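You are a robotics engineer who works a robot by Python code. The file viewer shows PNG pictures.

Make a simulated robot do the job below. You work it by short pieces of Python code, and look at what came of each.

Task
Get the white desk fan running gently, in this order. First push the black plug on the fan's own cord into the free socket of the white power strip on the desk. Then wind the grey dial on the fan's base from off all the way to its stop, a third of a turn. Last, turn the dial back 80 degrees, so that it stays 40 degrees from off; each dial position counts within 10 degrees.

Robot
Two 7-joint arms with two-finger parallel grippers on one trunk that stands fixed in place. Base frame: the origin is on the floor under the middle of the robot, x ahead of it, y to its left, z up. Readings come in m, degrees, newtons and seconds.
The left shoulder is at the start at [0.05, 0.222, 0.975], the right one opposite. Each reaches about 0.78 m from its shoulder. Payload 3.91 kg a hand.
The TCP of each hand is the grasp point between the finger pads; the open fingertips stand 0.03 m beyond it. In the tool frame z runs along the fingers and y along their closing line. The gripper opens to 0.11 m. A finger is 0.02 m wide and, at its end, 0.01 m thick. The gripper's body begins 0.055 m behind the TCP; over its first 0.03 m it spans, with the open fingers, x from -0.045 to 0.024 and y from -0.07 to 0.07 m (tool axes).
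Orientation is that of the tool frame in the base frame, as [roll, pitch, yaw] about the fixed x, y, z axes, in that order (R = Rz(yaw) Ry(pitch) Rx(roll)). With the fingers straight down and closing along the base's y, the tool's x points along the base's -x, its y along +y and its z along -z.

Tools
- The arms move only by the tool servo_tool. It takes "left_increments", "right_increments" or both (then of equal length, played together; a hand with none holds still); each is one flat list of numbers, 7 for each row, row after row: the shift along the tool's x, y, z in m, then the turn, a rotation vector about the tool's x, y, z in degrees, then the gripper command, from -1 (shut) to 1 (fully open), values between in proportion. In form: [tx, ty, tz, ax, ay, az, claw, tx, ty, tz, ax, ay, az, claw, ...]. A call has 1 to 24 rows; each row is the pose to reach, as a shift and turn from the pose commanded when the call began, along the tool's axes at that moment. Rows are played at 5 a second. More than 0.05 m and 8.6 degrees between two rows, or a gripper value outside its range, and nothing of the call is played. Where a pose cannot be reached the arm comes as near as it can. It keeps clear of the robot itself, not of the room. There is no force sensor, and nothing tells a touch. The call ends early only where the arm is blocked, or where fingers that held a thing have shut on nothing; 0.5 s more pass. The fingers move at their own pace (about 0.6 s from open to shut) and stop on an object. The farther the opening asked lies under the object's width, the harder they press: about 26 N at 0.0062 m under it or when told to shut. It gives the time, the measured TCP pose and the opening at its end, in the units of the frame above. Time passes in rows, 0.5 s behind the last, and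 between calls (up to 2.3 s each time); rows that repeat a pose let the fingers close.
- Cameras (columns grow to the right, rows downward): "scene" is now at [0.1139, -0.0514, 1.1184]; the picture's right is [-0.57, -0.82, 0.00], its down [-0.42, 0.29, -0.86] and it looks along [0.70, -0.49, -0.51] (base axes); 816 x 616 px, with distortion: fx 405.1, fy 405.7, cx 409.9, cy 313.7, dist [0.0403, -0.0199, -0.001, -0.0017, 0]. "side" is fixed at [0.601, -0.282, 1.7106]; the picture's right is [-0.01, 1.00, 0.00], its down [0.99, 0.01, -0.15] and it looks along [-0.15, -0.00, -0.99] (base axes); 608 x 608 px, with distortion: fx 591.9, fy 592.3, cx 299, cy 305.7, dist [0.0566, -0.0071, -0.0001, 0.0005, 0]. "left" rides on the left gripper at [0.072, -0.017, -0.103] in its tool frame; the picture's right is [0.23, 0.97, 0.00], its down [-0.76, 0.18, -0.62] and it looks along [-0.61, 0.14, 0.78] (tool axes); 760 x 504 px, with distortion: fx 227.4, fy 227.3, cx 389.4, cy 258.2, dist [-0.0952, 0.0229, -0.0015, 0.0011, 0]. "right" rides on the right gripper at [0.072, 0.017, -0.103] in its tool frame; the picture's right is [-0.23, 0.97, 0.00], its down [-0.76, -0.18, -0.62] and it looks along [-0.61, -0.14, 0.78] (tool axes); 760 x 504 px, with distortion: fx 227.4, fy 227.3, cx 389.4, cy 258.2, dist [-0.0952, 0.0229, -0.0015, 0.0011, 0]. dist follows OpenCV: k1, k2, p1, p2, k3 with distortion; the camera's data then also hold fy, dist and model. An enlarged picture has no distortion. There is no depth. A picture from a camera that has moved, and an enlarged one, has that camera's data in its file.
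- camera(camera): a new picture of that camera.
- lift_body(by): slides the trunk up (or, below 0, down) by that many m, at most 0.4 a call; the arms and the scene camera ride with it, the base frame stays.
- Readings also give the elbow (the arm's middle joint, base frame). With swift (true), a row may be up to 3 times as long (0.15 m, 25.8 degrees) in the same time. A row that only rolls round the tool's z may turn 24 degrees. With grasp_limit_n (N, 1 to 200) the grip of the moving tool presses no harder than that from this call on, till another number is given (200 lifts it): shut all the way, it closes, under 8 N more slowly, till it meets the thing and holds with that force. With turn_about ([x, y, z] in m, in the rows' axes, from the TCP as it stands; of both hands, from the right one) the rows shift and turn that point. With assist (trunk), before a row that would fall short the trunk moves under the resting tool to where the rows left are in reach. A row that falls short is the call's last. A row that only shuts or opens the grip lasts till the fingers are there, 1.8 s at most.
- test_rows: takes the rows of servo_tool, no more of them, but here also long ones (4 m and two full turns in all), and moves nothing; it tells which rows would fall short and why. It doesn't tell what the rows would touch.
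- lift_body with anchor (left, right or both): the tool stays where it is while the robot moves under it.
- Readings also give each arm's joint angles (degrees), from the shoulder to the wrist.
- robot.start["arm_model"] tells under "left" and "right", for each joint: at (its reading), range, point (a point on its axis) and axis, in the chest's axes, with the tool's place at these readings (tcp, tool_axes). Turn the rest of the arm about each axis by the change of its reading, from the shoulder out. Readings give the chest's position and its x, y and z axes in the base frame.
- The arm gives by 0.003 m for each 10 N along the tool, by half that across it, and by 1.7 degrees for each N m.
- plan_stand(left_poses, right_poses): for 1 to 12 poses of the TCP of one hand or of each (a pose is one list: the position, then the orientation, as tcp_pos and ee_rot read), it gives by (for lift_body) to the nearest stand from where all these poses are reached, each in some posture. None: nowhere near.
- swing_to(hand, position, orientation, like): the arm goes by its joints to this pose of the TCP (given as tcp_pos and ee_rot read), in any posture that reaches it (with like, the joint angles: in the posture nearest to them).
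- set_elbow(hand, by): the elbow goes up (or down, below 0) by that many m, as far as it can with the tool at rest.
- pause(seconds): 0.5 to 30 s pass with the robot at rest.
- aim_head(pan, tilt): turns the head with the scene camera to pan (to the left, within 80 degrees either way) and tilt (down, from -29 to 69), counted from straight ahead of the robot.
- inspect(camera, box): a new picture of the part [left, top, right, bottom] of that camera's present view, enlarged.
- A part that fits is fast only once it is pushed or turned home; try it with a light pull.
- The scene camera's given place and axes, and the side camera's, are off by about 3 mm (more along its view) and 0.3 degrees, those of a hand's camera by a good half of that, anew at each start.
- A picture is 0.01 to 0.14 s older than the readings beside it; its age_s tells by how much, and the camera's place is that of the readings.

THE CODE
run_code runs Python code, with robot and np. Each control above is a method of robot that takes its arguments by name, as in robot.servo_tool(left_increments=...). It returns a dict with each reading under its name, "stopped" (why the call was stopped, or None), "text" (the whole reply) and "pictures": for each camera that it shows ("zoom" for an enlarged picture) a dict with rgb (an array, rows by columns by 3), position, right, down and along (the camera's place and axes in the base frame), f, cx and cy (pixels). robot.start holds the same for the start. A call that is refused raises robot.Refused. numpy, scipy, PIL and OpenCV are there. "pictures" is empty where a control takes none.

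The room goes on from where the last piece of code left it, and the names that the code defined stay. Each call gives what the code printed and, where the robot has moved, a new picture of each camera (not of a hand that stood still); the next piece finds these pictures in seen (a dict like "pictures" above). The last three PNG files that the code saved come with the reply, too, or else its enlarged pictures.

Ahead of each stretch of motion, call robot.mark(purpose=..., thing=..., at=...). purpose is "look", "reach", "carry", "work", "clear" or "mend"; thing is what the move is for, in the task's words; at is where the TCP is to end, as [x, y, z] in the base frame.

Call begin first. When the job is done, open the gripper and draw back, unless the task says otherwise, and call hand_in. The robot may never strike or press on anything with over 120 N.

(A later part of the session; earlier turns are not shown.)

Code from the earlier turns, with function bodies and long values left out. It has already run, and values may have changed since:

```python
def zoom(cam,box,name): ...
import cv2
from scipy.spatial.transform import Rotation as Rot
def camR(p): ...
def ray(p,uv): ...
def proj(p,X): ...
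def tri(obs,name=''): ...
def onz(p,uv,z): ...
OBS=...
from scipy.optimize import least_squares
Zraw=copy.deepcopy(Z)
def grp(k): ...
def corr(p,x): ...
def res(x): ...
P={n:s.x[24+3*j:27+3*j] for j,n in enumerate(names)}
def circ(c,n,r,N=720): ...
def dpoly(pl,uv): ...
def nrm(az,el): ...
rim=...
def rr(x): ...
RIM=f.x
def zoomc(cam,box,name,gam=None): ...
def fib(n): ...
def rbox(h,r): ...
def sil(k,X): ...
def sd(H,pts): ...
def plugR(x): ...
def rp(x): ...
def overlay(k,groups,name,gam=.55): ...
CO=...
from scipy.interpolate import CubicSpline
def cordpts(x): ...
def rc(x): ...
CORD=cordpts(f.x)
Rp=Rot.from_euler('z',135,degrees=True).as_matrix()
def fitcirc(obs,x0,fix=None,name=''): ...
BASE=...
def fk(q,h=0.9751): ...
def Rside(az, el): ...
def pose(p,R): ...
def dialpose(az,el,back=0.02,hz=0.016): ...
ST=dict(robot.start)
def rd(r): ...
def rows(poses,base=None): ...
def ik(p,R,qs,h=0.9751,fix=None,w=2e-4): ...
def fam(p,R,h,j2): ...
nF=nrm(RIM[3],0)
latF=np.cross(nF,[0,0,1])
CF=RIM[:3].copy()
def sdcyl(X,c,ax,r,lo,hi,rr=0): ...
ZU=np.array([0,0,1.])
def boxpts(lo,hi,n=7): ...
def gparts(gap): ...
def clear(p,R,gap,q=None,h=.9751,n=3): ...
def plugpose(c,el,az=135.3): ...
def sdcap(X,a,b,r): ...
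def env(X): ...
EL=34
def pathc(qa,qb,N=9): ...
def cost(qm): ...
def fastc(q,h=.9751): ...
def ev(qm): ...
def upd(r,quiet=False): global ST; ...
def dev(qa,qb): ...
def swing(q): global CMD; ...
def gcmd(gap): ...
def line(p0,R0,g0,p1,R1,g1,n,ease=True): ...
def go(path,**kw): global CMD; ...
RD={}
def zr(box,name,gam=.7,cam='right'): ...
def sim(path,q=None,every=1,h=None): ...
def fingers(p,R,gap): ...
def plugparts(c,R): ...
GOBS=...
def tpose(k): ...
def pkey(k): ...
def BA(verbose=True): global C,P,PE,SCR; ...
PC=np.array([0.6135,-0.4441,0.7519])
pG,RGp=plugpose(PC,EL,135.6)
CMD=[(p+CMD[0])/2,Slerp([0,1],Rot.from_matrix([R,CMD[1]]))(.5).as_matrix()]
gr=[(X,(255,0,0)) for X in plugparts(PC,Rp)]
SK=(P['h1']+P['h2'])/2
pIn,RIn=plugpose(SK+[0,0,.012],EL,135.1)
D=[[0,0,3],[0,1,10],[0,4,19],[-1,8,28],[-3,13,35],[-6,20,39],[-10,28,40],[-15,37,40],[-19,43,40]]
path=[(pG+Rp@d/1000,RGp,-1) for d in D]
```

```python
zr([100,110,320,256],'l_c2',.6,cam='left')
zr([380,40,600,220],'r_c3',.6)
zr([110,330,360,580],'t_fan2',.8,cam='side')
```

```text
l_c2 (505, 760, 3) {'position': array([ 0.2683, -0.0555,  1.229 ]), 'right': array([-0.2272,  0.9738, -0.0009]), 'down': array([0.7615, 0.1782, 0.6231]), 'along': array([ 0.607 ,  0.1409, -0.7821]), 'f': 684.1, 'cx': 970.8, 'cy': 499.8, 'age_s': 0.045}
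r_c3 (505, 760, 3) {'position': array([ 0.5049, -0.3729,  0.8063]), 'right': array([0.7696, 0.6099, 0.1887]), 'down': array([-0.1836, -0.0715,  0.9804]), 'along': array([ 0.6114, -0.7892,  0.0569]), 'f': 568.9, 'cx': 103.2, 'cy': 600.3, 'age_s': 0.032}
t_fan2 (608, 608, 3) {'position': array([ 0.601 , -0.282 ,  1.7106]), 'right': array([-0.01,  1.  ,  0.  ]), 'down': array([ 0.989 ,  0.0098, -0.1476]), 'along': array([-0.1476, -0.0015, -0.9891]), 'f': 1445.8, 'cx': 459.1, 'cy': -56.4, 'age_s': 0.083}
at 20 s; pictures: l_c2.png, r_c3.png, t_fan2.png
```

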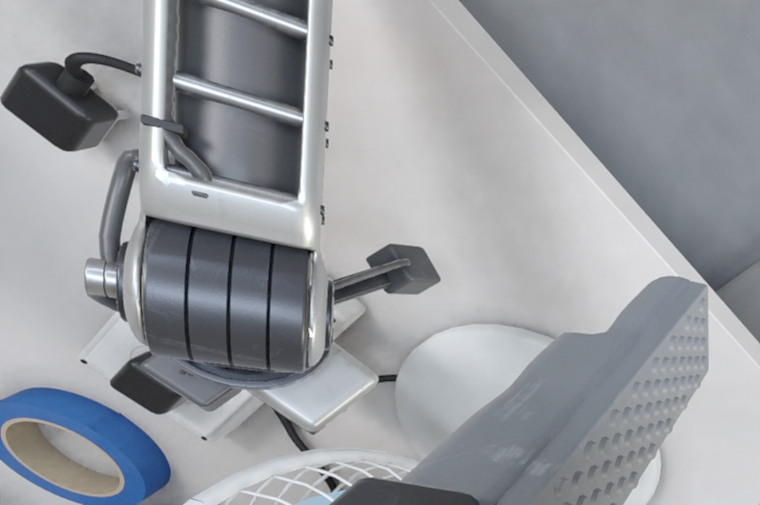

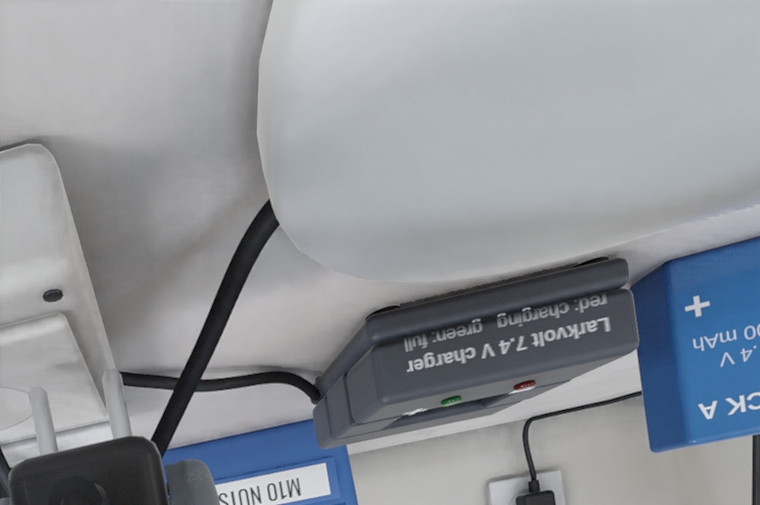

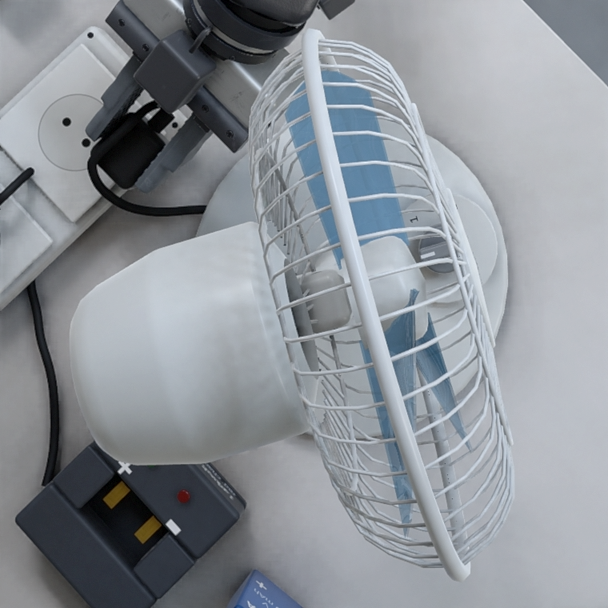

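```python
r=robot.camera(camera='right');print(r['text'])
if 'right_tcp_pos' in r: ST={**ST,**r}
p,R=rd(ST);print('err mm',(p-CMD[0])*1000,'deg',Rot.from_matrix(R@CMD[1].T).as_rotvec(degrees=True))
N2={'n0':(293,267.5),'n1':(312,304),'n2':(257,337.5)}
for k,uv in N2.items(): X=onz('s_c2',uv,.7582);print(k,X,(X-P[k])*1000)
tri(dict(s_c2=(312,304),t_fan2=(414,219.5)),'n1')
rimold=dict(rim)
f=least_squares(rr,RIM);RIM0=f.x;print('rim before',f.x,np.degrees(f.x[3:5]))
for k,uvs in (('t_fan',[(319,32),(373,300),(452,583)]),('t_fan2',[(312,35),(362,300),(458,574)])):
    print(k,[onz(k,uv,z) for uv,z in zip(uvs,(.987,1.119,.987))])
rt=tri(dict(t_c2=(495,456),r_c3=(275,212),s_c2=(643,256),l_c2=(396,379)),'root now')
rt0=tri(dict(s_plug2=(80,456),t_plug2=(430,491),r_pre=(609,107),r_g1=(620,174)),'root before')
PCn=p+R@(RGp.T@(PC-rd({'right_tcp_pos':[0.601,-0.4323,0.7701],'right_ee_rot':[0,0,0]})[0]));print('plug now',PCn)
CO0=CO;CORD0=CORD
CO={'t_c2':[(335,128),(290,158),(230,210),(170,265),(138,305),(140,345),(175,400),(240,445),(330,462),(420,460),(495,456)],
'r_c2':[(300,230),(285,300),(275,395),(305,360),(338,312),(455,130),(490,55),(512,5)],'r_c3':[(160,440),(195,365),(230,285),(255,235),(275,212)]}
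c0=np.r_[PCn+np.array([[33,0,1],[44,1,10],[35,5,21],[14,10,20],[-8,12,17],[-27,9,10],[-31,-8,-8],[-24,-28,-28],[-8,-45,-47]])/1000@Rp.T,[rt]]
def rc(x):
    X=cordpts(x);r=[]
    for k in CO:
        u=proj(k,X);r+=[dpoly(u,np.array(p)) for p in CO[k]]
    return np.r_[r,(x-c0.ravel())*300,(X[-1]-rt)*5000,(X[0]-c0[0])*3000]
f=least_squares(rc,c0.ravel(),x_scale=1e-3);CORD1=cordpts(f.x);print(f.fun.std())
def prof(X,c):
    s=np.r_[0,np.cumsum(np.linalg.norm(np.diff(X,axis=0),axis=1))];cs=CubicSpline(s,X);print('len',s[-1])
    for t in np.arange(0,s[-1],.015): print(round(t*1000),np.round((cs(s[-1]-t)-c)@Rp*1000),np.round(-cs(s[-1]-t,1)@Rp,2))
prof(CORD0,np.array([0.6153,-0.4453,0.7508]));prof(CORD1,PCn)
```

```text
taken
err mm [-0.4829  1.9397 -3.2662] deg [0.6387 0.4948 0.565 ]
n0 [ 0.6649 -0.3134  0.7582] [-11.7306 -34.2708  -0.128 ]
n1 [ 0.6391 -0.3072  0.7582] [-11.7736 -35.1201   0.1595]
n2 [ 0.631  -0.2818  0.7582] [-12.8525 -35.3925  -0.029 ]
n1 [ 0.6388 -0.3073  0.7584] res mm [np.float64(0.2), np.float64(0.2)]
rim before [ 0.677  -0.2802  0.9864  1.8331  0.0099  0.1318] [105.0285   0.567 ]
t_fan [array([ 0.5491, -0.3143,  0.987 ]), array([ 0.6652, -0.2851,  1.119 ]), array([ 0.8098, -0.246 ,  0.987 ])]
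t_fan2 [array([ 0.5393, -0.3546,  0.987 ]), array([ 0.6563, -0.3188,  1.119 ]), array([ 0.7951, -0.278 ,  0.987 ])]
root now [ 0.6349 -0.447   0.7318] res mm [np.float64(0.5), np.float64(1.3), np.float64(0.8), np.float64(1.3)]
root before [ 0.6415 -0.4125  0.7313] res mm [np.float64(0.4), np.float64(0.9), np.float64(0.7), np.float64(0.3)]
plug now [ 0.5967 -0.4859  0.7883]
0.495317036239133
len 0.18535248907867008
0 [  3. -43. -21.] [-0.63  0.78 -0.05]
15 [ -8. -34. -15.] [-0.69  0.48  0.54]
30 [-17. -27.  -6.] [-0.57  0.53  0.63]
45 [-24. -18.   4.] [-0.21  0.67  0.71]
60 [-21.  -8.  15.] [0.52 0.53 0.67]
75 [-11.  -1.  24.] [0.73 0.48 0.49]
90 [-0.  7. 30.] [0.76 0.54 0.35]
105 [12. 14. 35.] [0.85 0.41 0.34]
120 [26. 14. 35.] [ 0.95 -0.24 -0.2 ]
135 [40. 10. 31.] [ 0.87 -0.31 -0.38]
150 [51.  5. 23.] [ 0.42 -0.38 -0.82]
165 [48.  0.  9.] [-0.58 -0.18 -0.8 ]
180 [37. -1.  0.] [-0.96  0.07 -0.27]
len 0.20003103632058922
0 [  0. -55. -56.] [ 0.41 -0.2  -0.92]
15 [ -7. -48. -53.] [-0.6   0.52  0.61]
30 [-16. -40. -43.] [-0.53  0.52  0.67]
45 [-23. -32. -32.] [-0.44  0.54  0.72]
60 [-28. -24. -21.] [-0.27  0.58  0.77]
75 [-31. -15. -10.] [-0.03  0.64  0.76]
90 [-29.  -5.   1.] [0.18 0.69 0.7 ]
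105 [-25.   6.  11.] [0.47 0.62 0.63]
120 [-13.  10.  18.] [0.98 0.02 0.2 ]
135 [ 2. 10. 20.] [ 0.99 -0.04  0.1 ]
150 [17.  9. 21.] [ 1.   -0.06  0.05]
165 [32.  8. 20.] [ 0.94 -0.22 -0.24]
180 [43.  2. 13.] [ 0.47 -0.44 -0.76]
195 [38. -1.  2.] [-0.95  0.15 -0.27]
at 20 s; pictures: none, as the robot has not moved
```

```python
FAN0=dict(CF=RIM0[:3].copy(),BASE=np.array([0.6866,-0.3172,0.7223]))
DESK=0.7204
def setfan(d,yaw):
    global CF,nF,latF
    BASE[:3]=FAN0['BASE']+d;Rz=Rot.from_euler('z',yaw,degrees=True).as_matrix()
    CF=BASE[:3]+Rz@(FAN0['CF']-FAN0['BASE']);nF=nrm(np.radians(105+yaw),0);latF=np.cross(nF,ZU)
setfan(np.array([-.011,-.0345,0]),1.6)
pN,RN=CMD[0].copy(),CMD[1].copy()
pc_t=RGp.T@(PC-pG);Rpl_t=RGp.T@Rot.from_euler('z',135.6,degrees=True).as_matrix()
def held(p,R): return np.concatenate(plugparts(p+R@pc_t,R@Rpl_t)+fingers(p,R,.036))
def rolled(c,a,R0=None):
    R=(RN if R0 is None else R0)@Rot.from_euler('z',-a,degrees=True).as_matrix();return c-R@pc_t,R
c=pN+RN@pc_t
q=np.array(ST['right_joint angles'])
for a in range(0,91,15):
    p,R=rolled(c,a);q,e=ik(p,R,q,.9723);Rl=R@Rpl_t
    print(a,'low',round(held(p,R)[:,2].min(),4),'root in plug',np.round((rt-c)@Rl*1000),'kink-root',round(np.linalg.norm(c+Rl@[-.022,.008,.014]-rt)*1000),'loop-root',round(np.linalg.norm(c+Rl@[.035,.005,.02]-rt)*1000),np.round(q),clear(p,R,.036,q,.9723))
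```

```text
0 low 0.7607 root in plug [  1. -56. -60.] kink-root 101 loop-root 106 [ 36.  30.  -4.  88.  -7. -80.  39.] [(17, 'body', 'cage'), (22, 'body', 'cageS'), (30, 'wrist', 'cage')]
15 low 0.7593 root in plug [ -8. -67. -47.] kink-root 98 loop-root 107 [ 37.  34.  -9.  88.  -3. -80.  28.] [(21, 'body', 'cage'), (26, 'fore', 'toy'), (29, 'wrist', 'cage')]
30 low 0.7594 root in plug [-18. -74. -31.] kink-root 94 loop-root 108 [ 38.  37. -13.  88.  -0. -81.  17.] [(19, 'fore', 'toy'), (26, 'block', 'cage'), (28, 'block', 'cageS')]
45 low 0.7609 root in plug [-29. -75. -15.] kink-root 89 loop-root 109 [ 39.  40. -18.  88.   2. -80.   6.] [(12, 'fore', 'toy'), (24, 'upper', 'toy'), (25, 'block', 'cage')]
60 low 0.7638 root in plug [-40. -72.   1.] kink-root 83 loop-root 109 [ 41.  43. -22.  88.   5. -80.  -6.] [(6, 'fore', 'toy'), (15, 'upper', 'toy'), (27, 'block', 'cage')]
75 low 0.7651 root in plug [-50. -63.  16.] kink-root 77 loop-root 109 [ 42.  45. -27.  88.   7. -80. -18.] [(2, 'fore', 'toy'), (7, 'upper', 'toy'), (25, 'block', 'cage')]
90 low 0.7652 root in plug [-58. -51.  28.] kink-root 70 loop-root 109 [ 44.  48. -31.  88.  10. -80. -30.] [(-1, 'fore', 'toy'), (0, 'upper', 'toy'), (26, 'block', 'cage')]
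at 20 s; pictures: none, as the robot has not moved
```

```python
path=[(*rolled(c+[0,0,.004*a/75],a),-1) for a in np.linspace(0,75,11)[1:]]
robot.mark(purpose='mend',thing="fan's cord, wrapped round the black plug",at=[float(v) for v in path[-1][0]])
r=robot.set_elbow(hand='right',by=-0.028);upd(r)
sim(path,every=3)
go(path)
zr([115,330,245,460],'t_m1',.5,cam='side')
zr([290,130,530,290],'r_m1',.5)
```

```text
{'stopped': None, 'time': 20.4, 'right_tcp_pos': [0.582, -0.4754, 0.8083], 'right_ee_rot': [-179.9, 55.8, 135.7], 'right_finger_gap': 0.0357, 'right_joint angles': [36.0, 23.7, 2.7, 88.3, -11.7, -79.4, 32.6], 'right_elbow': [0.2263, -0.3419, 0.762], 'chest position': [0.0003, -0.0001, 0.9731]}
2 [ 37.  29.  -4.  88.  -7. -80.  16.] 0.0 [ 0.2215 -0.3664  0.7763] [(25, 'body', 'cage'), (27, 'block', 'cageS'), (28, 'block', 'cage')]
5 [ 38.  35. -11.  88.  -3. -81.  -0.] 0.0 [ 0.2167 -0.3881  0.7896] [(23, 'block', 'cage'), (25, 'fore', 'toy'), (27, 'wrist', 'cage')]
8 [ 39.  39. -17.  88.   2. -81. -17.] 0.0 [ 0.2126 -0.4069  0.8045] [(13, 'fore', 'toy'), (24, 'block', 'cage'), (25, 'upper', 'toy')]
9 [ 40.  41. -20.  88.   3. -81. -23.] 0.0 [ 0.2113 -0.4125  0.8097] [(10, 'fore', 'toy'), (20, 'upper', 'toy'), (22, 'block', 'cage')]
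{'stopped': None, 'time': 23.0, 'right_tcp_pos': [0.5857, -0.4718, 0.8109], 'right_ee_rot': [-124.9, 12.2, -142.9], 'right_finger_gap': 0.0357, 'right_joint angles': [39.7, 41.1, -19.4, 88.0, 3.0, -81.0, -23.0], 'right_elbow': [0.2108, -0.4102, 0.8106], "right joints allow a turn about the tool's z of": [270.0, -180.0], 'chest position': [0.0001, 0.0, 0.9731]}
err mm [-1.1494 -1.0525  0.4398] deg [-0.1356  0.1361  0.0159]
t_m1 (608, 608, 3) {'position': array([ 0.601 , -0.282 ,  1.7106]), 'right': array([-0.01,  1.  ,  0.  ]), 'down': array([ 0.989 ,  0.0098, -0.1476]), 'along': array([-0.1476, -0.0015, -0.9891]), 'f': 2781.2, 'cx': 860.4, 'cy': -113.8, 'age_s': 0.079}
r_m1 (505, 760, 3) {'position': array([ 0.4651, -0.4428,  0.8392]), 'right': array([-0.0218,  0.6802, -0.7327]), 'down': array([0.263 , 0.711 , 0.6522]), 'along': array([ 0.9646, -0.1785, -0.1944]), 'f': 679.1, 'cx': 313.2, 'cy': 405.6, 'age_s': 0.028}
at 23 s; pictures: scene, right, side, t_m1.png, r_m1.png
```

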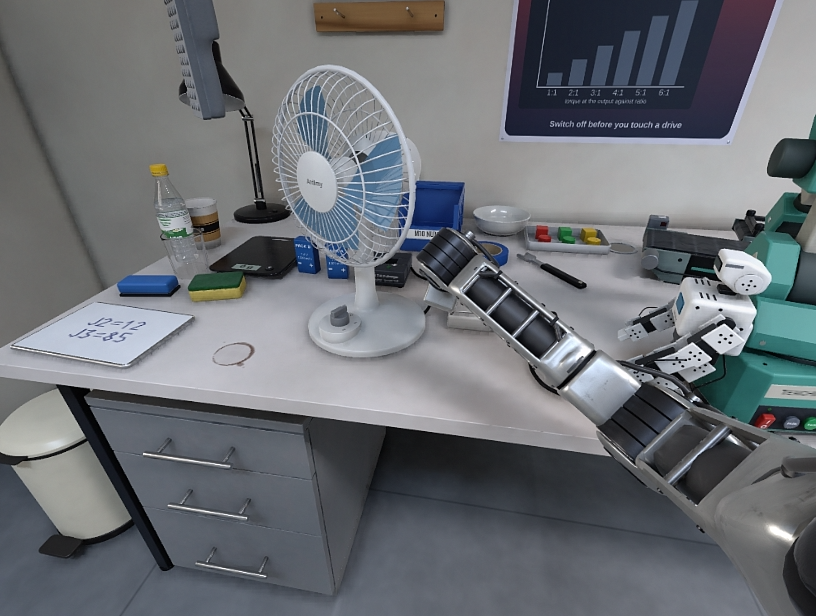

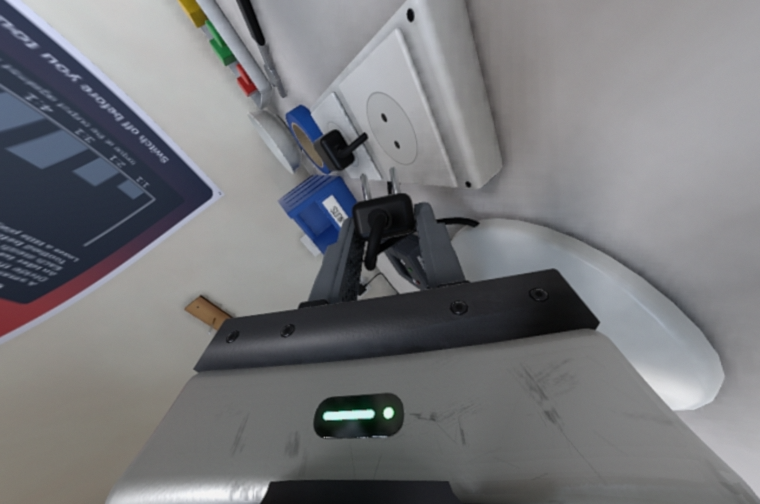

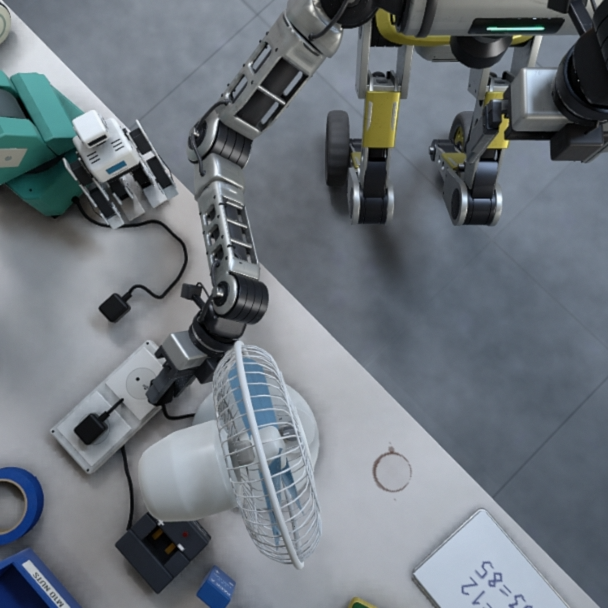

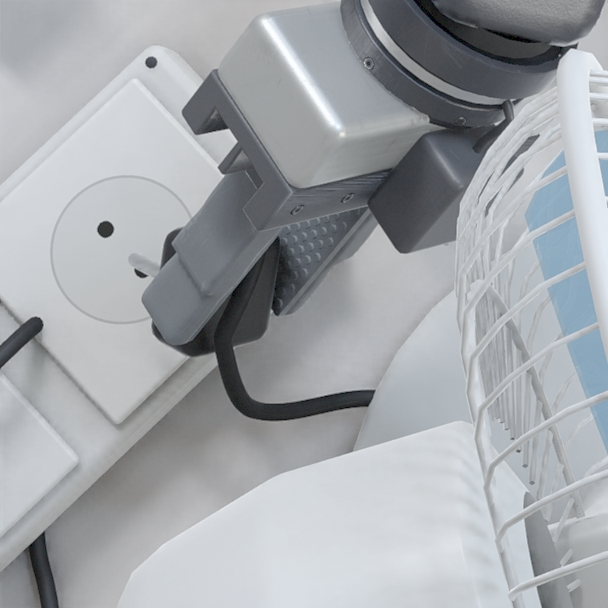

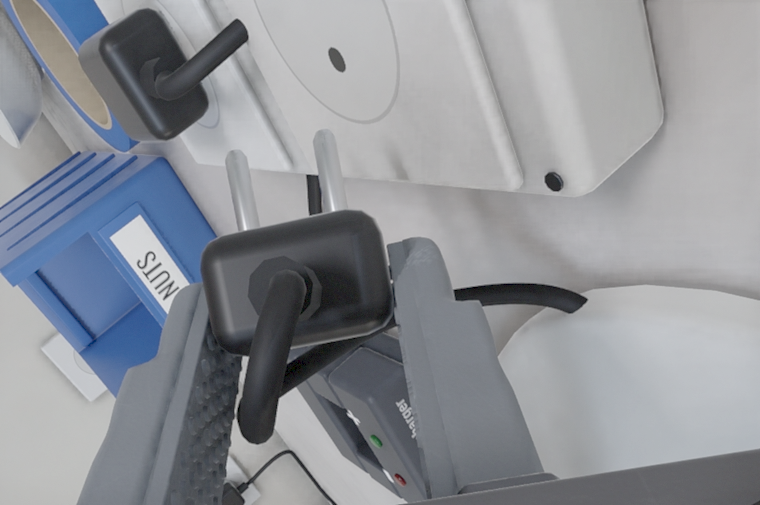

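```python
def fanshift(name):
    p=robot.inspect(camera='side',box=[110,330,360,580])['pictures']['zoom']['rgb']
    a=cv2.cvtColor(Zraw['t_fan2']['rgb'],cv2.COLOR_RGB2GRAY);b=cv2.cvtColor(p,cv2.COLOR_RGB2GRAY);o=[]
    for (x,y) in((330,260),(400,440)):
        m=cv2.matchTemplate(b,a[y:y+90,x:x+90],cv2.TM_CCOEFF_NORMED);_,v,_,l=cv2.minMaxLoc(m);o.append(((l[1]-y)*.49,(l[0]-x)*.49,round(v,2)))
    print('fan shift since (x,y mm)',o)
c1=CMD[0]+CMD[1]@pc_t
cH=SK+[0,0,.043]
path=[(*rolled(c1+(cH-c1)*s,75),-1) for s in (.08,.22,.38,.52,.6)]
robot.mark(purpose='mend',thing="fan's cord, wrapped round the black plug",at=[float(v) for v in path[-1][0]])
r=robot.set_elbow(hand='right',by=-0.056);upd(r)
sim(path+[(*rolled(cH,75),-1)],every=5)
if ST['right_elbow'][2]<.77:
    go(path)
    fanshift('')
    zr([115,330,245,460],'t_m2',.5,cam='side')
    zr([290,130,530,290],'r_m2',.5)
```

```text
{'stopped': None, 'time': 24.1, 'right_tcp_pos': [0.5856, -0.4724, 0.8097], 'right_ee_rot': [-125.1, 12.3, -143.0], 'right_finger_gap': 0.0357, 'right_joint angles': [36.7, 23.5, 1.7, 87.8, -12.3, -79.4, -41.7], 'right_elbow': [0.2277, -0.3425, 0.7662], 'chest position': [0.0001, -0.0001, 0.9732]}
4 [ 36.  26.   4.  87. -10. -78. -43.] 0.0 [ 0.2226 -0.3529  0.768 ] [(40, 'block', 'cageS'), (41, 'fore', 'cage'), (42, 'wrist', 'cage')]
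5 [ 35.  27.   6.  86.  -8. -76. -45.] 0.0 [ 0.2186 -0.3608  0.7699] [(31, 'fore', 'toy'), (50, 'fore', 'cage'), (51, 'fing', 'desk')]
{'stopped': None, 'time': 25.5, 'right_tcp_pos': [0.5799, -0.4962, 0.8104], 'right_ee_rot': [-125.1, 12.3, -143.0], 'right_finger_gap': 0.0357, 'right_joint angles': [35.8, 26.0, 3.9, 87.2, -9.5, -77.9, -43.4], 'right_elbow': [0.221, -0.3535, 0.768], "right joints allow a turn about the tool's z of": [360.0, -170.0], 'chest position': [0.0001, -0.0001, 0.9733]}
err mm [-0.2938 -0.0571 -0.2932] deg [ 0.0807  0.1741 -0.0414]
fan shift since (x,y mm) [(0.0, 0.0, 1.0), (0.0, 0.0, 1.0)]
t_m2 (608, 608, 3) {'position': array([ 0.601 , -0.282 ,  1.7106]), 'right': array([-0.01,  1.  ,  0.  ]), 'down': array([ 0.989 ,  0.0098, -0.1476]), 'along': array([-0.1476, -0.0015, -0.9891]), 'f': 2781.2, 'cx': 860.4, 'cy': -113.8, 'age_s': 0.103}
r_m2 (505, 760, 3) {'position': array([ 0.4591, -0.4688,  0.8403]), 'right': array([-0.0243,  0.6829, -0.7302]), 'down': array([0.2629, 0.7091, 0.6543]), 'along': array([ 0.9645, -0.1761, -0.1968]), 'f': 679.1, 'cx': 313.2, 'cy': 405.6, 'age_s': 0.019}
at 25 s; pictures: scene, right, side, t_m2.png, r_m2.png
```

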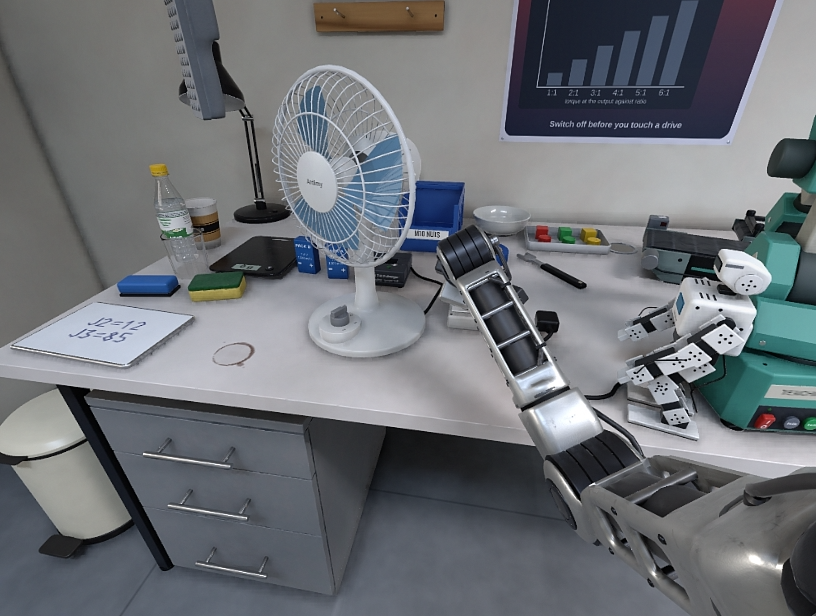

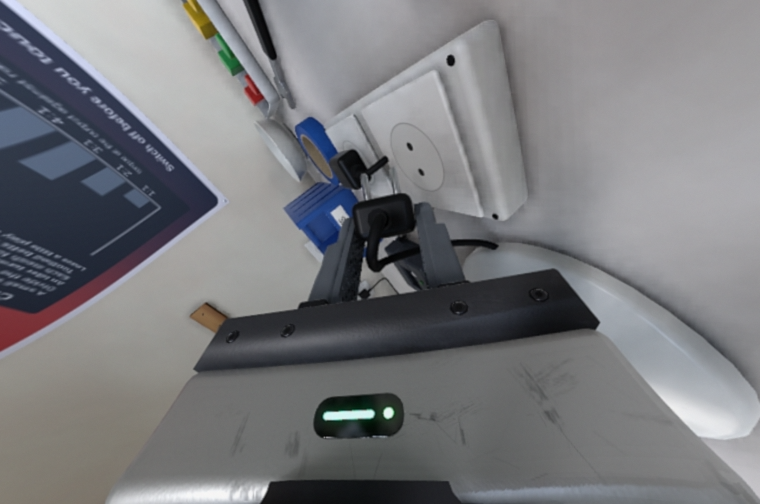

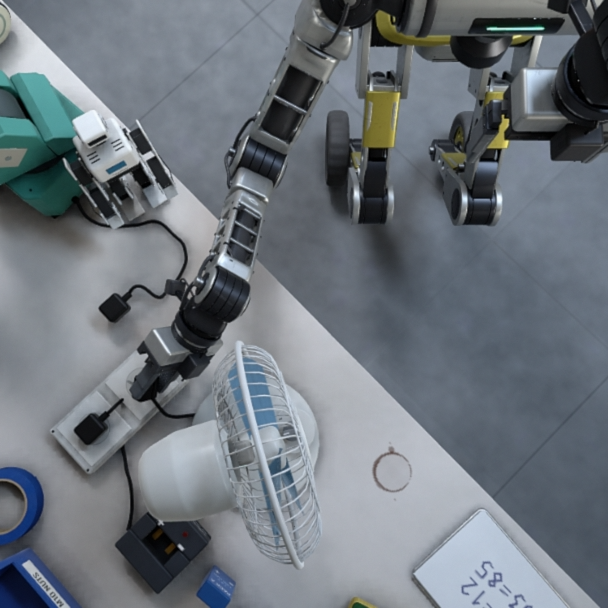

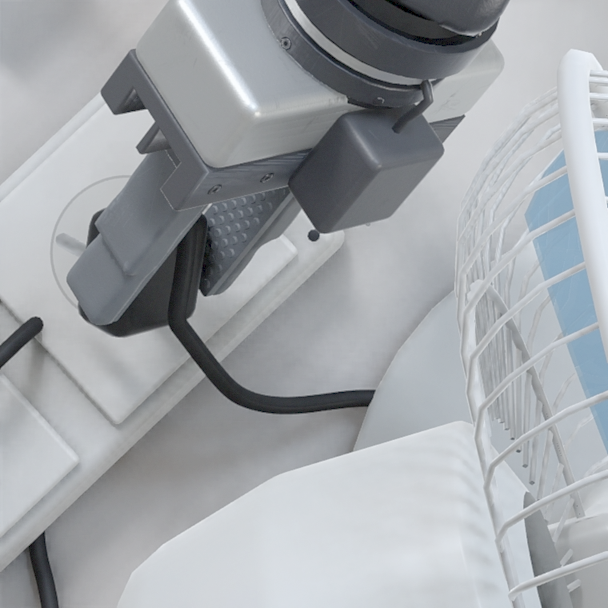

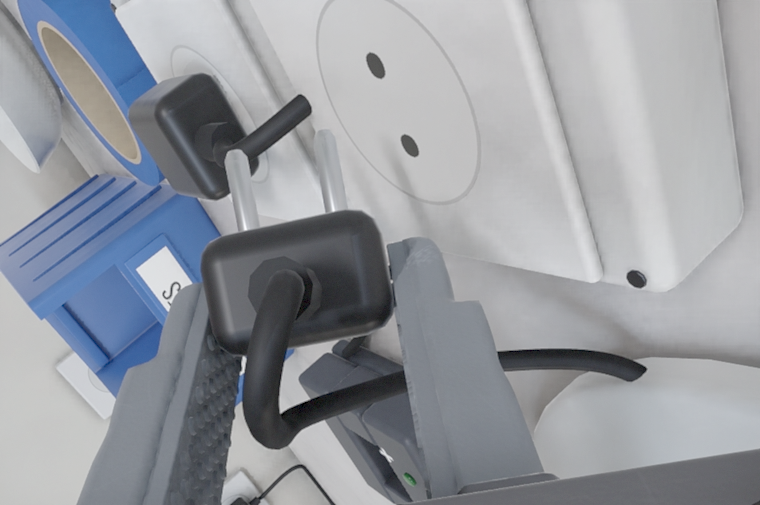

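```python
def plugframe(k):
    p,R=RD[k][0];return p+R@pc_t,R@Rpl_t
def dense(pl,n=200):
    pl=np.array(pl,float);s=np.r_[0,np.cumsum(np.linalg.norm(np.diff(pl,axis=0),axis=1))];t=np.linspace(0,s[-1],n);return np.c_[np.interp(t,s,pl[:,0]),np.interp(t,s,pl[:,1])]
def match(kt,pt,kr,pr):
    c,Rl=plugframe(kr);rs=[ray(kr,u) for u in dense(pr)];last=None
    for uv in pt:
        o,d=ray(kt,uv);best=[]
        for j,(o2,d2) in enumerate(rs):
            n=np.cross(d,d2);dist=(o2-o)@n/np.linalg.norm(n);t=np.cross(o2-o,d2)@n/(n@n);best.append((dist,o+d*t))
        ds=np.array([b[0] for b in best]);idx=[j for j in range(len(ds)-1) if ds[j]*ds[j+1]<=0] or [np.abs(ds).argmin()]
        print(uv,[(j,round(ds[j]*1000,1),np.round((best[j][1]-c)@Rl*1000).tolist(),round(np.linalg.norm(best[j][1]-rt)*1000)) for j in idx])
    print('root',np.round((rt-c)@Rl*1000))
match('t_m1',[(262,260),(240,295),(222,340),(230,375),(250,408),(290,410),(340,400),(372,398)],'r_m1',[(290,285),(272,345),(257,420),(275,390),(330,352),(385,325),(455,298),(520,292),(580,303)])
match('t_m2',[(192,230),(186,275),(178,320),(210,365),(250,402),(290,405),(340,400),(372,398)],'r_m2',[(285,285),(265,350),(262,405),(275,435),(300,415),(400,385),(500,361),(580,360),(640,372)])
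```

```text
(262, 260) [(89, np.float64(0.0), [12.0, -3.0, 17.0], 91)]
(240, 295) [(47, np.float64(0.1), [5.0, 11.0, 23.0], 97)]
(222, 340) [(40, np.float64(0.0), [-11.0, 13.0, 19.0], 90)]
(230, 375) [(79, np.float64(0.2), [-25.0, 7.0, 19.0], 80)]
(250, 408) [(112, np.float64(0.2), [-44.0, -11.0, 12.0], 57)]
(290, 410) [(148, np.float64(0.3), [-52.0, -36.0, 7.0], 33)]
(340, 400) [(179, np.float64(0.3), [-53.0, -57.0, 10.0], 12)]
(372, 398) [(197, np.float64(0.1), [-53.0, -68.0, 14.0], 2)]
root [-53. -67.  15.]
(192, 230) [(62, np.float64(0.1), [21.0, 6.0, 27.0], 114)]
(186, 275) [(68, np.float64(0.1), [5.0, 6.0, 27.0], 104)]
(178, 320) [(69, np.float64(0.1), [-9.0, 8.0, 28.0], 98)]
(210, 365) [(99, np.float64(0.3), [-29.0, -9.0, 27.0], 75)]
(250, 402) [(129, np.float64(0.1), [-48.0, -31.0, 26.0], 50)]
(290, 405) [(154, np.float64(0.1), [-53.0, -49.0, 27.0], 31)]
(340, 400) [(181, np.float64(0.3), [-55.0, -69.0, 31.0], 12)]
(372, 398) [(197, np.float64(0.6), [-55.0, -80.0, 36.0], 2)]
root [-54. -79.  37.]
at 25 s; pictures: none, as the robot has not moved
```

```python
A_=np.array([33,0,0.])
def simcord(path,n1=np.array([-9,8,28.]),L1=51.5,L2=102):
    for p,R,_ in path:
        c=p+R@pc_t;Rl=R@Rpl_t;ro=(rt-c)@Rl*1000
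        for i in range(300):
            d=np.linalg.norm(n1-ro)
            if d>L2: n1=n1+(ro-n1)/d*(d-L2)
            n1=A_+(n1-A_)/np.linalg.norm(n1-A_)*L1
        print('root',np.round(ro),'A-root',round(np.linalg.norm(ro-A_)),'N1',np.round(n1),round(d),'low',round(held(p,R)[:,2].min(),4))
c2=CMD[0]+CMD[1]@pc_t
print((cH-c2)@Rp*1000)
for ex in ([0,0,0],[-10,12,0],[-15,15,0]):
    print(ex);cE=cH+Rp@ex/1000
    simcord([(*rolled(c2+(cE-c2)*s,75-15*s),-1) for s in (.33,.66,1)]+[(*rolled(cE+(cH-cE)*max(0,1-a/40),a),-1) for a in (50,40,30,20,10,0)])
```

```text
[-8.834  15.109   0.1553]
[0, 0, 0]
root [-50. -88.  35.] A-root 126 N1 [-10.   6.  28.] 102 low 0.7697
root [-46. -96.  33.] A-root 129 N1 [-11.  -1.  27.] 102 low 0.7694
root [ -41. -104.   31.] A-root 132 N1 [-11.  -7.  26.] 102 low 0.7682
root [ -31. -111.   15.] A-root 129 N1 [-10. -12.  25.] 102 low 0.7661
root [ -20. -115.   -2.] A-root 126 N1 [-10. -16.  23.] 102 low 0.7647
root [  -8. -115.  -18.] A-root 123 N1 [ -9. -21.  21.] 102 low 0.7638
root [   3. -111.  -35.] A-root 120 N1 [ -8. -25.  18.] 102 low 0.7636
root [  13. -104.  -50.] A-root 117 N1 [ -7. -28.  15.] 102 low 0.764
root [ 23. -94. -65.] A-root 115 N1 [ -6. -32.  11.] 102 low 0.7651
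[-10, 12, 0]
root [-50. -91.  39.] A-root 129 N1 [-10.   2.  28.] 102 low 0.7697
root [ -45. -103.   41.] A-root 135 N1 [-10.  -8.  27.] 102 low 0.7694
root [ -39. -115.   42.] A-root 142 N1 [ -8. -20.  25.] 102 low 0.7682
root [ -27. -123.   24.] A-root 139 N1 [ -6. -23.  24.] 102 low 0.7661
root [ -15. -128.    6.] A-root 136 N1 [ -5. -27.  22.] 102 low 0.7647
root [  -4. -125.  -14.] A-root 131 N1 [ -4. -29.  21.] 102 low 0.7638
root [   6. -118.  -33.] A-root 125 N1 [ -4. -31.  19.] 102 low 0.7636
root [  15. -107.  -50.] A-root 120 N1 [ -3. -33.  17.] 102 low 0.764
root [ 23. -94. -65.] A-root 115 N1 [ -2. -35.  14.] 102 low 0.7651
[-15, 15, 0]
root [-49. -92.  41.] A-root 130 N1 [-10.   1.  28.] 102 low 0.7697
root [ -43. -105.   44.] A-root 137 N1 [-10. -10.  27.] 102 low 0.7694
root [ -36. -119.   45.] A-root 145 N1 [ -5. -24.  24.] 102 low 0.7682
root [ -24. -127.   27.] A-root 142 N1 [ -4. -27.  23.] 102 low 0.7661
root [ -11. -132.    8.] A-root 139 N1 [ -2. -31.  21.] 102 low 0.7647
root [  -1. -128.  -13.] A-root 133 N1 [ -2. -31.  21.] 102 low 0.7638
root [   8. -120.  -32.] A-root 126 N1 [ -2. -32.  20.] 102 low 0.7636
root [  16. -108.  -50.] A-root 120 N1 [ -1. -34.  18.] 102 low 0.764
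root [ 23. -94. -65.] A-root 115 N1 [ -0. -36.  16.] 102 low 0.7651
at 25 s; pictures: none, as the robot has not moved
```

```python
cH=SK+[0,0,.039]
cE=cH+Rp@[-.007,.008,0]
path=[(*rolled(c2+(cE-c2)*s,a),-1) for s,a in ((.15,74),(.4,71),(.65,66),(.87,60),(1,53),(1,45),(.97,37),(.92,31))]
robot.mark(purpose='mend',thing="fan's cord, wrapped round the black plug",at=[float(v) for v in path[-1][0]])
simcord(path);sim(path,every=4)
go(path)
fanshift('')
zr([115,330,245,460],'t_m3',.5,cam='side')
zr([290,130,530,290],'r_m3',.5)
```

```text
root [-53. -82.  39.] A-root 125 N1 [-9.  8. 28.] 101 low 0.7688
root [-50. -89.  42.] A-root 129 N1 [-10.   4.  28.] 102 low 0.768
root [-45. -98.  41.] A-root 132 N1 [-10.  -3.  28.] 102 low 0.767
root [ -39. -107.   38.] A-root 134 N1 [-10. -10.  27.] 102 low 0.7647
root [ -31. -115.   29.] A-root 135 N1 [ -9. -15.  26.] 102 low 0.7627
root [ -22. -120.   16.] A-root 132 N1 [ -8. -19.  25.] 102 low 0.7613
root [ -12. -121.    1.] A-root 129 N1 [ -7. -22.  23.] 102 low 0.7605
root [  -6. -120.  -10.] A-root 127 N1 [ -7. -23.  22.] 102 low 0.7602
3 [ 36.  24.  10.  85. -10. -75. -34.] 0.0 [ 0.2243 -0.3471  0.766 ] [(37, 'fore', 'toy'), (49, 'fing', 'desk'), (53, 'fore', 'cage')]
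7 [ 38.  17.  19.  85. -16. -73. -14.] 0.0 [ 0.2395 -0.3148  0.7624] [(55, 'fing', 'desk'), (55, 'fore', 'cage'), (58, 'fore', 'toy')]
{'stopped': None, 'time': 27.4, 'right_tcp_pos': [0.5758, -0.5247, 0.8095], 'right_ee_rot': [-142.9, 45.2, -177.6], 'right_finger_gap': 0.0357, 'right_joint angles': [38.2, 17.0, 18.3, 85.1, -16.2, -73.1, -13.5], 'right_elbow': [0.24, -0.3139, 0.7624], "right joints allow a turn about the tool's z of": [360.0, -210.0], 'chest position': [0.0003, 0.0, 0.9733]}
err mm [ 0.7749 -0.0493 -0.4864] deg [ 0.1822  0.0938 -0.0693]
fan shift since (x,y mm) [(0.0, 0.0, 1.0), (0.0, 0.0, 1.0)]
t_m3 (608, 608, 3) {'position': array([ 0.601 , -0.282 ,  1.7106]), 'right': array([-0.01,  1.  ,  0.  ]), 'down': array([ 0.989 ,  0.0098, -0.1476]), 'along': array([-0.1476, -0.0015, -0.9891]), 'f': 2781.2, 'cx': 860.4, 'cy': -113.8, 'age_s': 0.113}
r_m3 (505, 760, 3) {'position': array([ 0.4697, -0.4507,  0.8097]), 'right': array([ 0.5449,  0.7994, -0.253 ]), 'down': array([0.0971, 0.2395, 0.9661]), 'along': array([ 0.8329, -0.5509,  0.0529]), 'f': 679.1, 'cx': 313.2, 'cy': 405.6, 'age_s': 0.029}
at 27 s; pictures: scene, right, side, t_m3.png, r_m3.png
```

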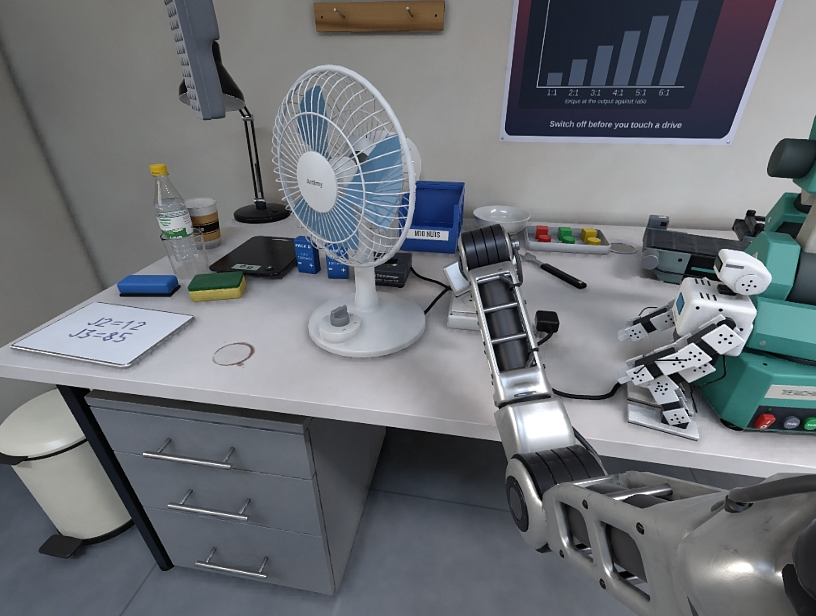

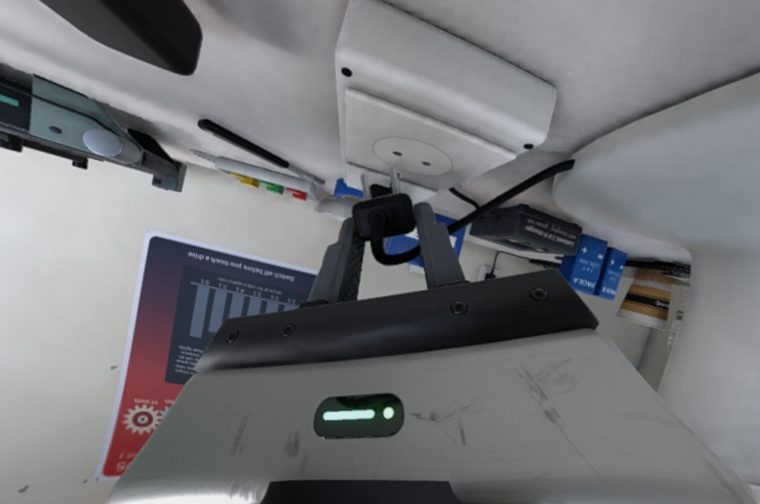

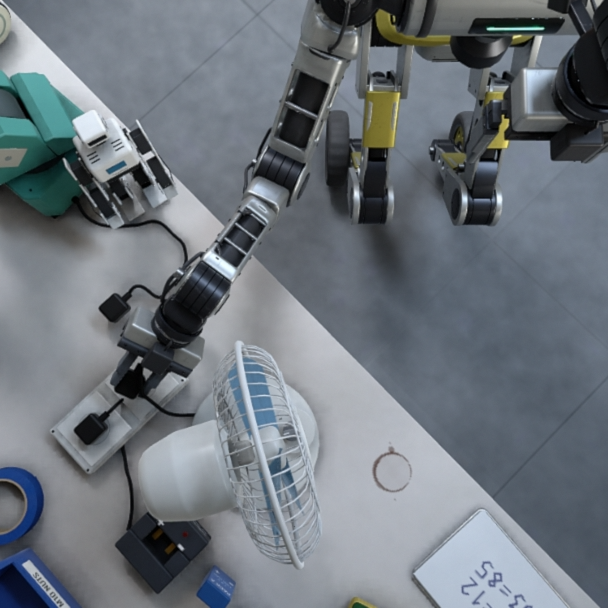

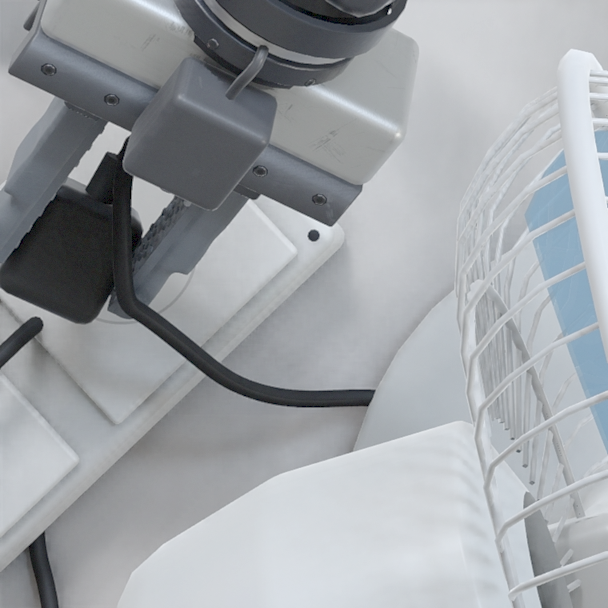

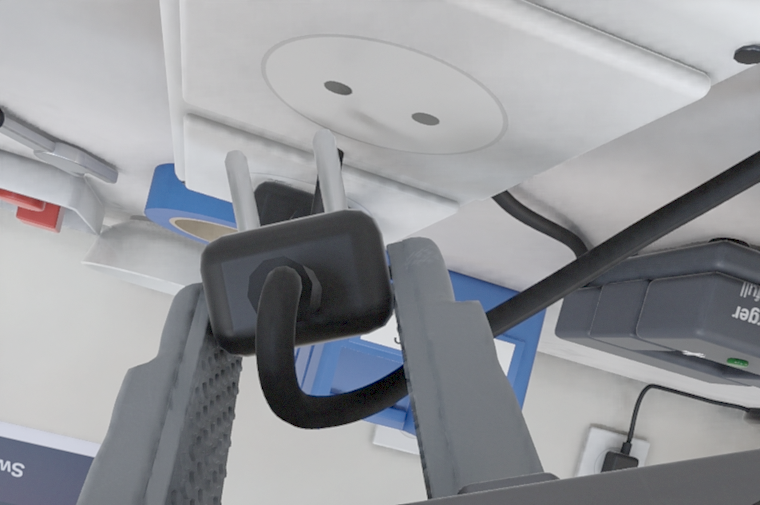

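```python
zr([345,130,455,203],'r_m3b',.9)
OBS['h1'].update(r_m1=(336.5,60),r_m2=(409.5,145.5),r_m3=(425.5,119),r_g2=(101,447.5))
OBS['h2'].update(r_m2=(375.5,65.5),r_m3=(338,88),r_g2=(23,463))
OBS['sc1'].update(r_m1=(553.5,181.5),r_m2=(636,278.5),r_m3=(750,55),r_g2=(139,390.5))
for k,us in dict(t_g2=[(246.5,122),(300,177),(430,312),(483,368)],t_m3=[(49,70),(112,100),(260,171),(320,199)],t_m2=[(215,189),(267,177.5)],t_m1=[(297,210),(348,198)]).items():
    GOBS+=[(k,u,-1,i) for u,i in zip(us,(-2,-1,1,2))]
BA()
def truep(k):
    p,R=tpose(k);e=PE[pkey(k)];return p+e[:3],Rot.from_rotvec(e[3:]).as_matrix()@R
for k in('r_pre','r_g2','r_m1','r_m2','r_m3'):
    p,R=truep(k);print(k,'true-cmd',(p-RD[k][1][0])*1000,Rot.from_matrix(R@RD[k][1][1].T).as_rotvec(degrees=True))
SIL2={'r_g2':[(275,297),(330,284),(400,269),(440,261),(465,264),(482,280),(492,320),(502,380),(497,405),(478,417),(420,429),(370,439),(300,448),(275,437),(264,405),(255,345),(256,318)],
't_g2':[(162,404),(167,416),(180,431),(222,472),(237,484),(252,479)],
't_m3':[(5,291),(40,306),(70,320),(88,322),(99,311),(110,293),(68,179),(85,185)]}
PINS=[('r_g2',(412.5,172.5),-1),('r_g2',(299.5,199),1),('r_m3',(324.5,140),-1),('r_m3',(236,161),1),('t_m1',(135,261),1),('t_m2',(61,240),1)]
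def rpt(x):
    Rl=Rpl_t@Rot.from_rotvec(x[3:6]).as_matrix();X=x[:3]+rbox(x[6:9],x[9])@Rl.T;r=[]
    for k in SIL2:
        p,R=truep(k);r+=list(sd(sil(k,p+X@R.T)[0],SIL2[k])/1.5)
    for k,uv,s in PINS:
        p,R=truep(k);r+=list(proj(k,p+R@(x[:3]+Rl@[0,s*.0095,-x[10]]))[0]-uv)
    return np.r_[r,(x[6:11]-[.019,.018,.012,.005,.0286])/.0005]
f=least_squares(rpt,np.r_[pc_t,0,0,0,.019,.018,.012,.005,.0286],x_scale=1e-3);XT=f.x
print('shift plug frame',(f.x[:3]-pc_t)@Rpl_t*1000,np.degrees(f.x[3:6]),f.x[6:]*1000,np.round(f.fun,1))
tip_t=f.x[:3]+Rpl_t@Rot.from_rotvec(f.x[3:6]).as_matrix()@[0,0,-f.x[10]];print('tip',(tip_t-pc_t)@Rpl_t*1000)
```

```text
r_m3b (505, 760, 3) {'position': array([ 0.4697, -0.4507,  0.8097]), 'right': array([ 0.5449,  0.7994, -0.253 ]), 'down': array([0.0971, 0.2395, 0.9661]), 'along': array([ 0.8329, -0.5509,  0.0529]), 'f': 1487.1, 'cx': 308.3, 'cy': 867.3, 'age_s': 0.029}
s [-0.0113 -2.2904  2.511 ] [0.2225 0.1001 0.1752]
t [-4.3231 -4.2446  0.006 ] [-0.1776  0.4423 -0.1685]
l [ 1.0983 -0.2274  0.0046] [0.0878 0.078  0.0301]
r [ 1.2399 -0.3473 -0.6289] [ 0.0931 -0.1314 -0.2095]
[ 0.2835 -0.3611  1.1125] [-0.2088 -0.2788 -0.0929] [ 0.0314  0.0126 -0.0299]
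[ 0.4763 -0.2962  0.8843] [-0.0092  0.0208 -0.0465] [0.0026 0.0123 0.0036]
[ 0.5194 -0.3622  0.7986] [0.0703 0.0461 0.114 ] [ 0.0603 -0.0457  0.1386]
[ 0.5758 -0.5247  0.8095] [-0.7071  0.223   0.4643] [-0.2882 -0.0716 -0.0856]
[ 0.5799 -0.4962  0.8104] [ 0.2866  0.3396 -0.1604] [0.107  0.0978 0.0064]
[ 0.5857 -0.4718  0.8109] [ 0.4003 -0.3439 -0.0634] [-0.0452  0.0785 -0.0456]
[ 0.601  -0.4323  0.7701] [ 0.2399  0.0572 -0.2523] [-0.0516  0.0821 -0.0401]
screws [ 23.6402 -66.7756  25.0948  45.7519] rms 0.8061190771118891 max 3.4479575261548234
h1 [ 0.592  -0.5227  0.7538] [0.3408 0.3391 0.3465]
h2 [ 0.5786 -0.5361  0.7538] [0.3356 0.352  0.3549]
sc1 [ 0.5798 -0.4659  0.7496] [0.3207 0.2869 0.3299]
sc2 [ 0.5211 -0.5246  0.7496] [0.3292 0.3608 0.4083]
sc3 [ 0.7188 -0.605   0.7503] [1.6457 1.6331 1.2913]
sc4 [ 0.6615 -0.6649  0.7491] [0.8038 0.8302 0.7816]
n0 [ 0.6761 -0.279   0.7588] [0.8584 0.3094 0.4477]
n1 [ 0.6505 -0.272   0.7585] [0.8021 0.2942 0.428 ]
n2 [ 0.6435 -0.2464  0.7587] [0.7897 0.3063 0.4251]
pa [ 0.6197 -0.4364  0.7234] [0.798  0.7132 0.5778]
pb [ 0.6063 -0.45    0.7235] [0.6349 0.5748 0.5079]
r_pre true-cmd [ 0.7777  0.723  -0.1157] [ 0.2102 -0.0533  0.3044]
r_g2 true-cmd [-0.4136  0.2562 -0.1185] [-0.1617  0.0498 -0.323 ]
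r_m1 true-cmd [-0.7491 -1.3964  0.3764] [-0.1808  0.2147 -0.0297]
r_m2 true-cmd [-0.0072  0.2825 -0.4536] [ 0.1877  0.2719 -0.0349]
r_m3 true-cmd [ 0.0678  0.1737 -0.0221] [-0.1058  0.0219 -0.155 ]
shift plug frame [-0.3548 -0.9001  0.4153] [-0.3879 -0.3155  0.4928] [19.2924 17.6997 11.5014  5.364  28.7176] [-0.4  0.2  0.2 -0.1  0.   0.8  0.6  0.4 -0.4 -1.2 -0.4  0.1  1.   1.5  0.8 -0.8 -1.6  0.4  0.1  0.7 -0.5  0.2 -1.9 -0.2 -0.5  0.  -1.1 -1.3 -0.7  0.6  1.7
  0.7  2.1  0.9  1.5 -3.  -1.9 -1.5 -2.7 -0.8 -1.9  2.9 -0.   0.6 -0.6 -1.   0.7  0.2]
tip [ -0.1958  -1.0938 -28.3012]
at 27 s; pictures: r_m3b.png
```

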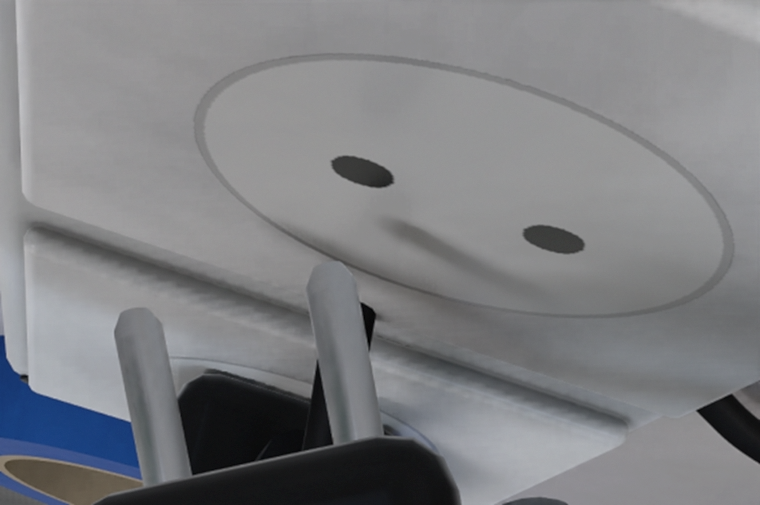

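```python
SK=(P['h1']+P['h2'])/2
RIn=Rside(135.0,EL)
pHov=SK+[0,0,.0058]-RIn@tip_t
c3=CMD[0]+CMD[1]@pc_t;cHov=pHov+RIn@pc_t
path=[(*rolled(c3+(cHov-c3)*s,a,RIn),-1) for s,a in ((.2,28),(.5,22),(.75,15),(.9,8),(1,3),(1,0))]
robot.mark(purpose='carry',thing="black plug on the fan's cord",at=[float(v) for v in pHov])
simcord(path,np.array([-7,-23,22.]));sim(path,every=6)
go(path)
fanshift('')
zr([100,340,210,450],'t_h1',.5,cam='side')
zr([290,130,530,290],'r_h1',.5)
zr([340,145,420,198],'r_h1b',.9)
```

```text
root [  -2. -118.  -15.] A-root 124 N1 [ -7. -23.  22.] 102 low 0.7591
root [   3. -114.  -24.] A-root 120 N1 [ -7. -24.  22.] 102 low 0.7576
root [  10. -108.  -35.] A-root 116 N1 [ -7. -25.  21.] 102 low 0.7565
root [  16. -102.  -45.] A-root 113 N1 [ -6. -27.  19.] 102 low 0.7563
root [ 20. -97. -52.] A-root 111 N1 [ -6. -28.  18.] 102 low 0.7563
root [ 23. -94. -56.] A-root 110 N1 [ -6. -29.  17.] 102 low 0.7567
5 [ 40.   8.  27.  86. -23. -70.  10.] 0.0 [ 0.2534 -0.2749  0.7616] [(50, 'body', 'cageS'), (54, 'body', 'cage'), (54, 'fore', 'cage')]
{'stopped': None, 'time': 29.0, 'right_tcp_pos': [0.5738, -0.5161, 0.8016], 'right_ee_rot': [-179.5, 55.4, 135.8], 'right_finger_gap': 0.0357, 'right_joint angles': [40.3, 8.4, 26.5, 86.2, -23.3, -70.6, 9.6], 'right_elbow': [0.2542, -0.2746, 0.7588], "right joints allow a turn about the tool's z of": [330.0, -240.0], 'chest position': [0.0005, -0.0001, 0.9732]}
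err mm [ 1.1518  2.2204 -4.3915] deg [0.2207 0.6251 0.3869]
fan shift since (x,y mm) [(6.859999999999999, 6.859999999999999, 0.85), (6.37, 6.37, 0.76)]
t_h1 (608, 608, 3) {'position': array([ 0.601 , -0.282 ,  1.7106]), 'right': array([-0.01,  1.  ,  0.  ]), 'down': array([ 0.989 ,  0.0098, -0.1476]), 'along': array([-0.1476, -0.0015, -0.9891]), 'f': 3286.9, 'cx': 1099.3, 'cy': -189.3, 'age_s': 0.125}
r_h1 (505, 760, 3) {'position': array([ 0.4958, -0.4154,  0.8015]), 'right': array([0.7771, 0.6022, 0.1829]), 'down': array([-0.1784, -0.0678,  0.9817]), 'along': array([ 0.6035, -0.7955,  0.0547]), 'f': 679.1, 'cx': 313.2, 'cy': 405.6, 'age_s': 0.04}
r_h1b (505, 760, 3) {'position': array([ 0.4958, -0.4154,  0.8015]), 'right': array([0.7771, 0.6022, 0.1829]), 'down': array([-0.1784, -0.0678,  0.9817]), 'along': array([ 0.6035, -0.7955,  0.0547]), 'f': 2063.5, 'cx': 469.0, 'cy': 1054.3, 'age_s': 0.04}
at 29 s; pictures: scene, right, side, t_h1.png, r_h1.png, r_h1b.png
```

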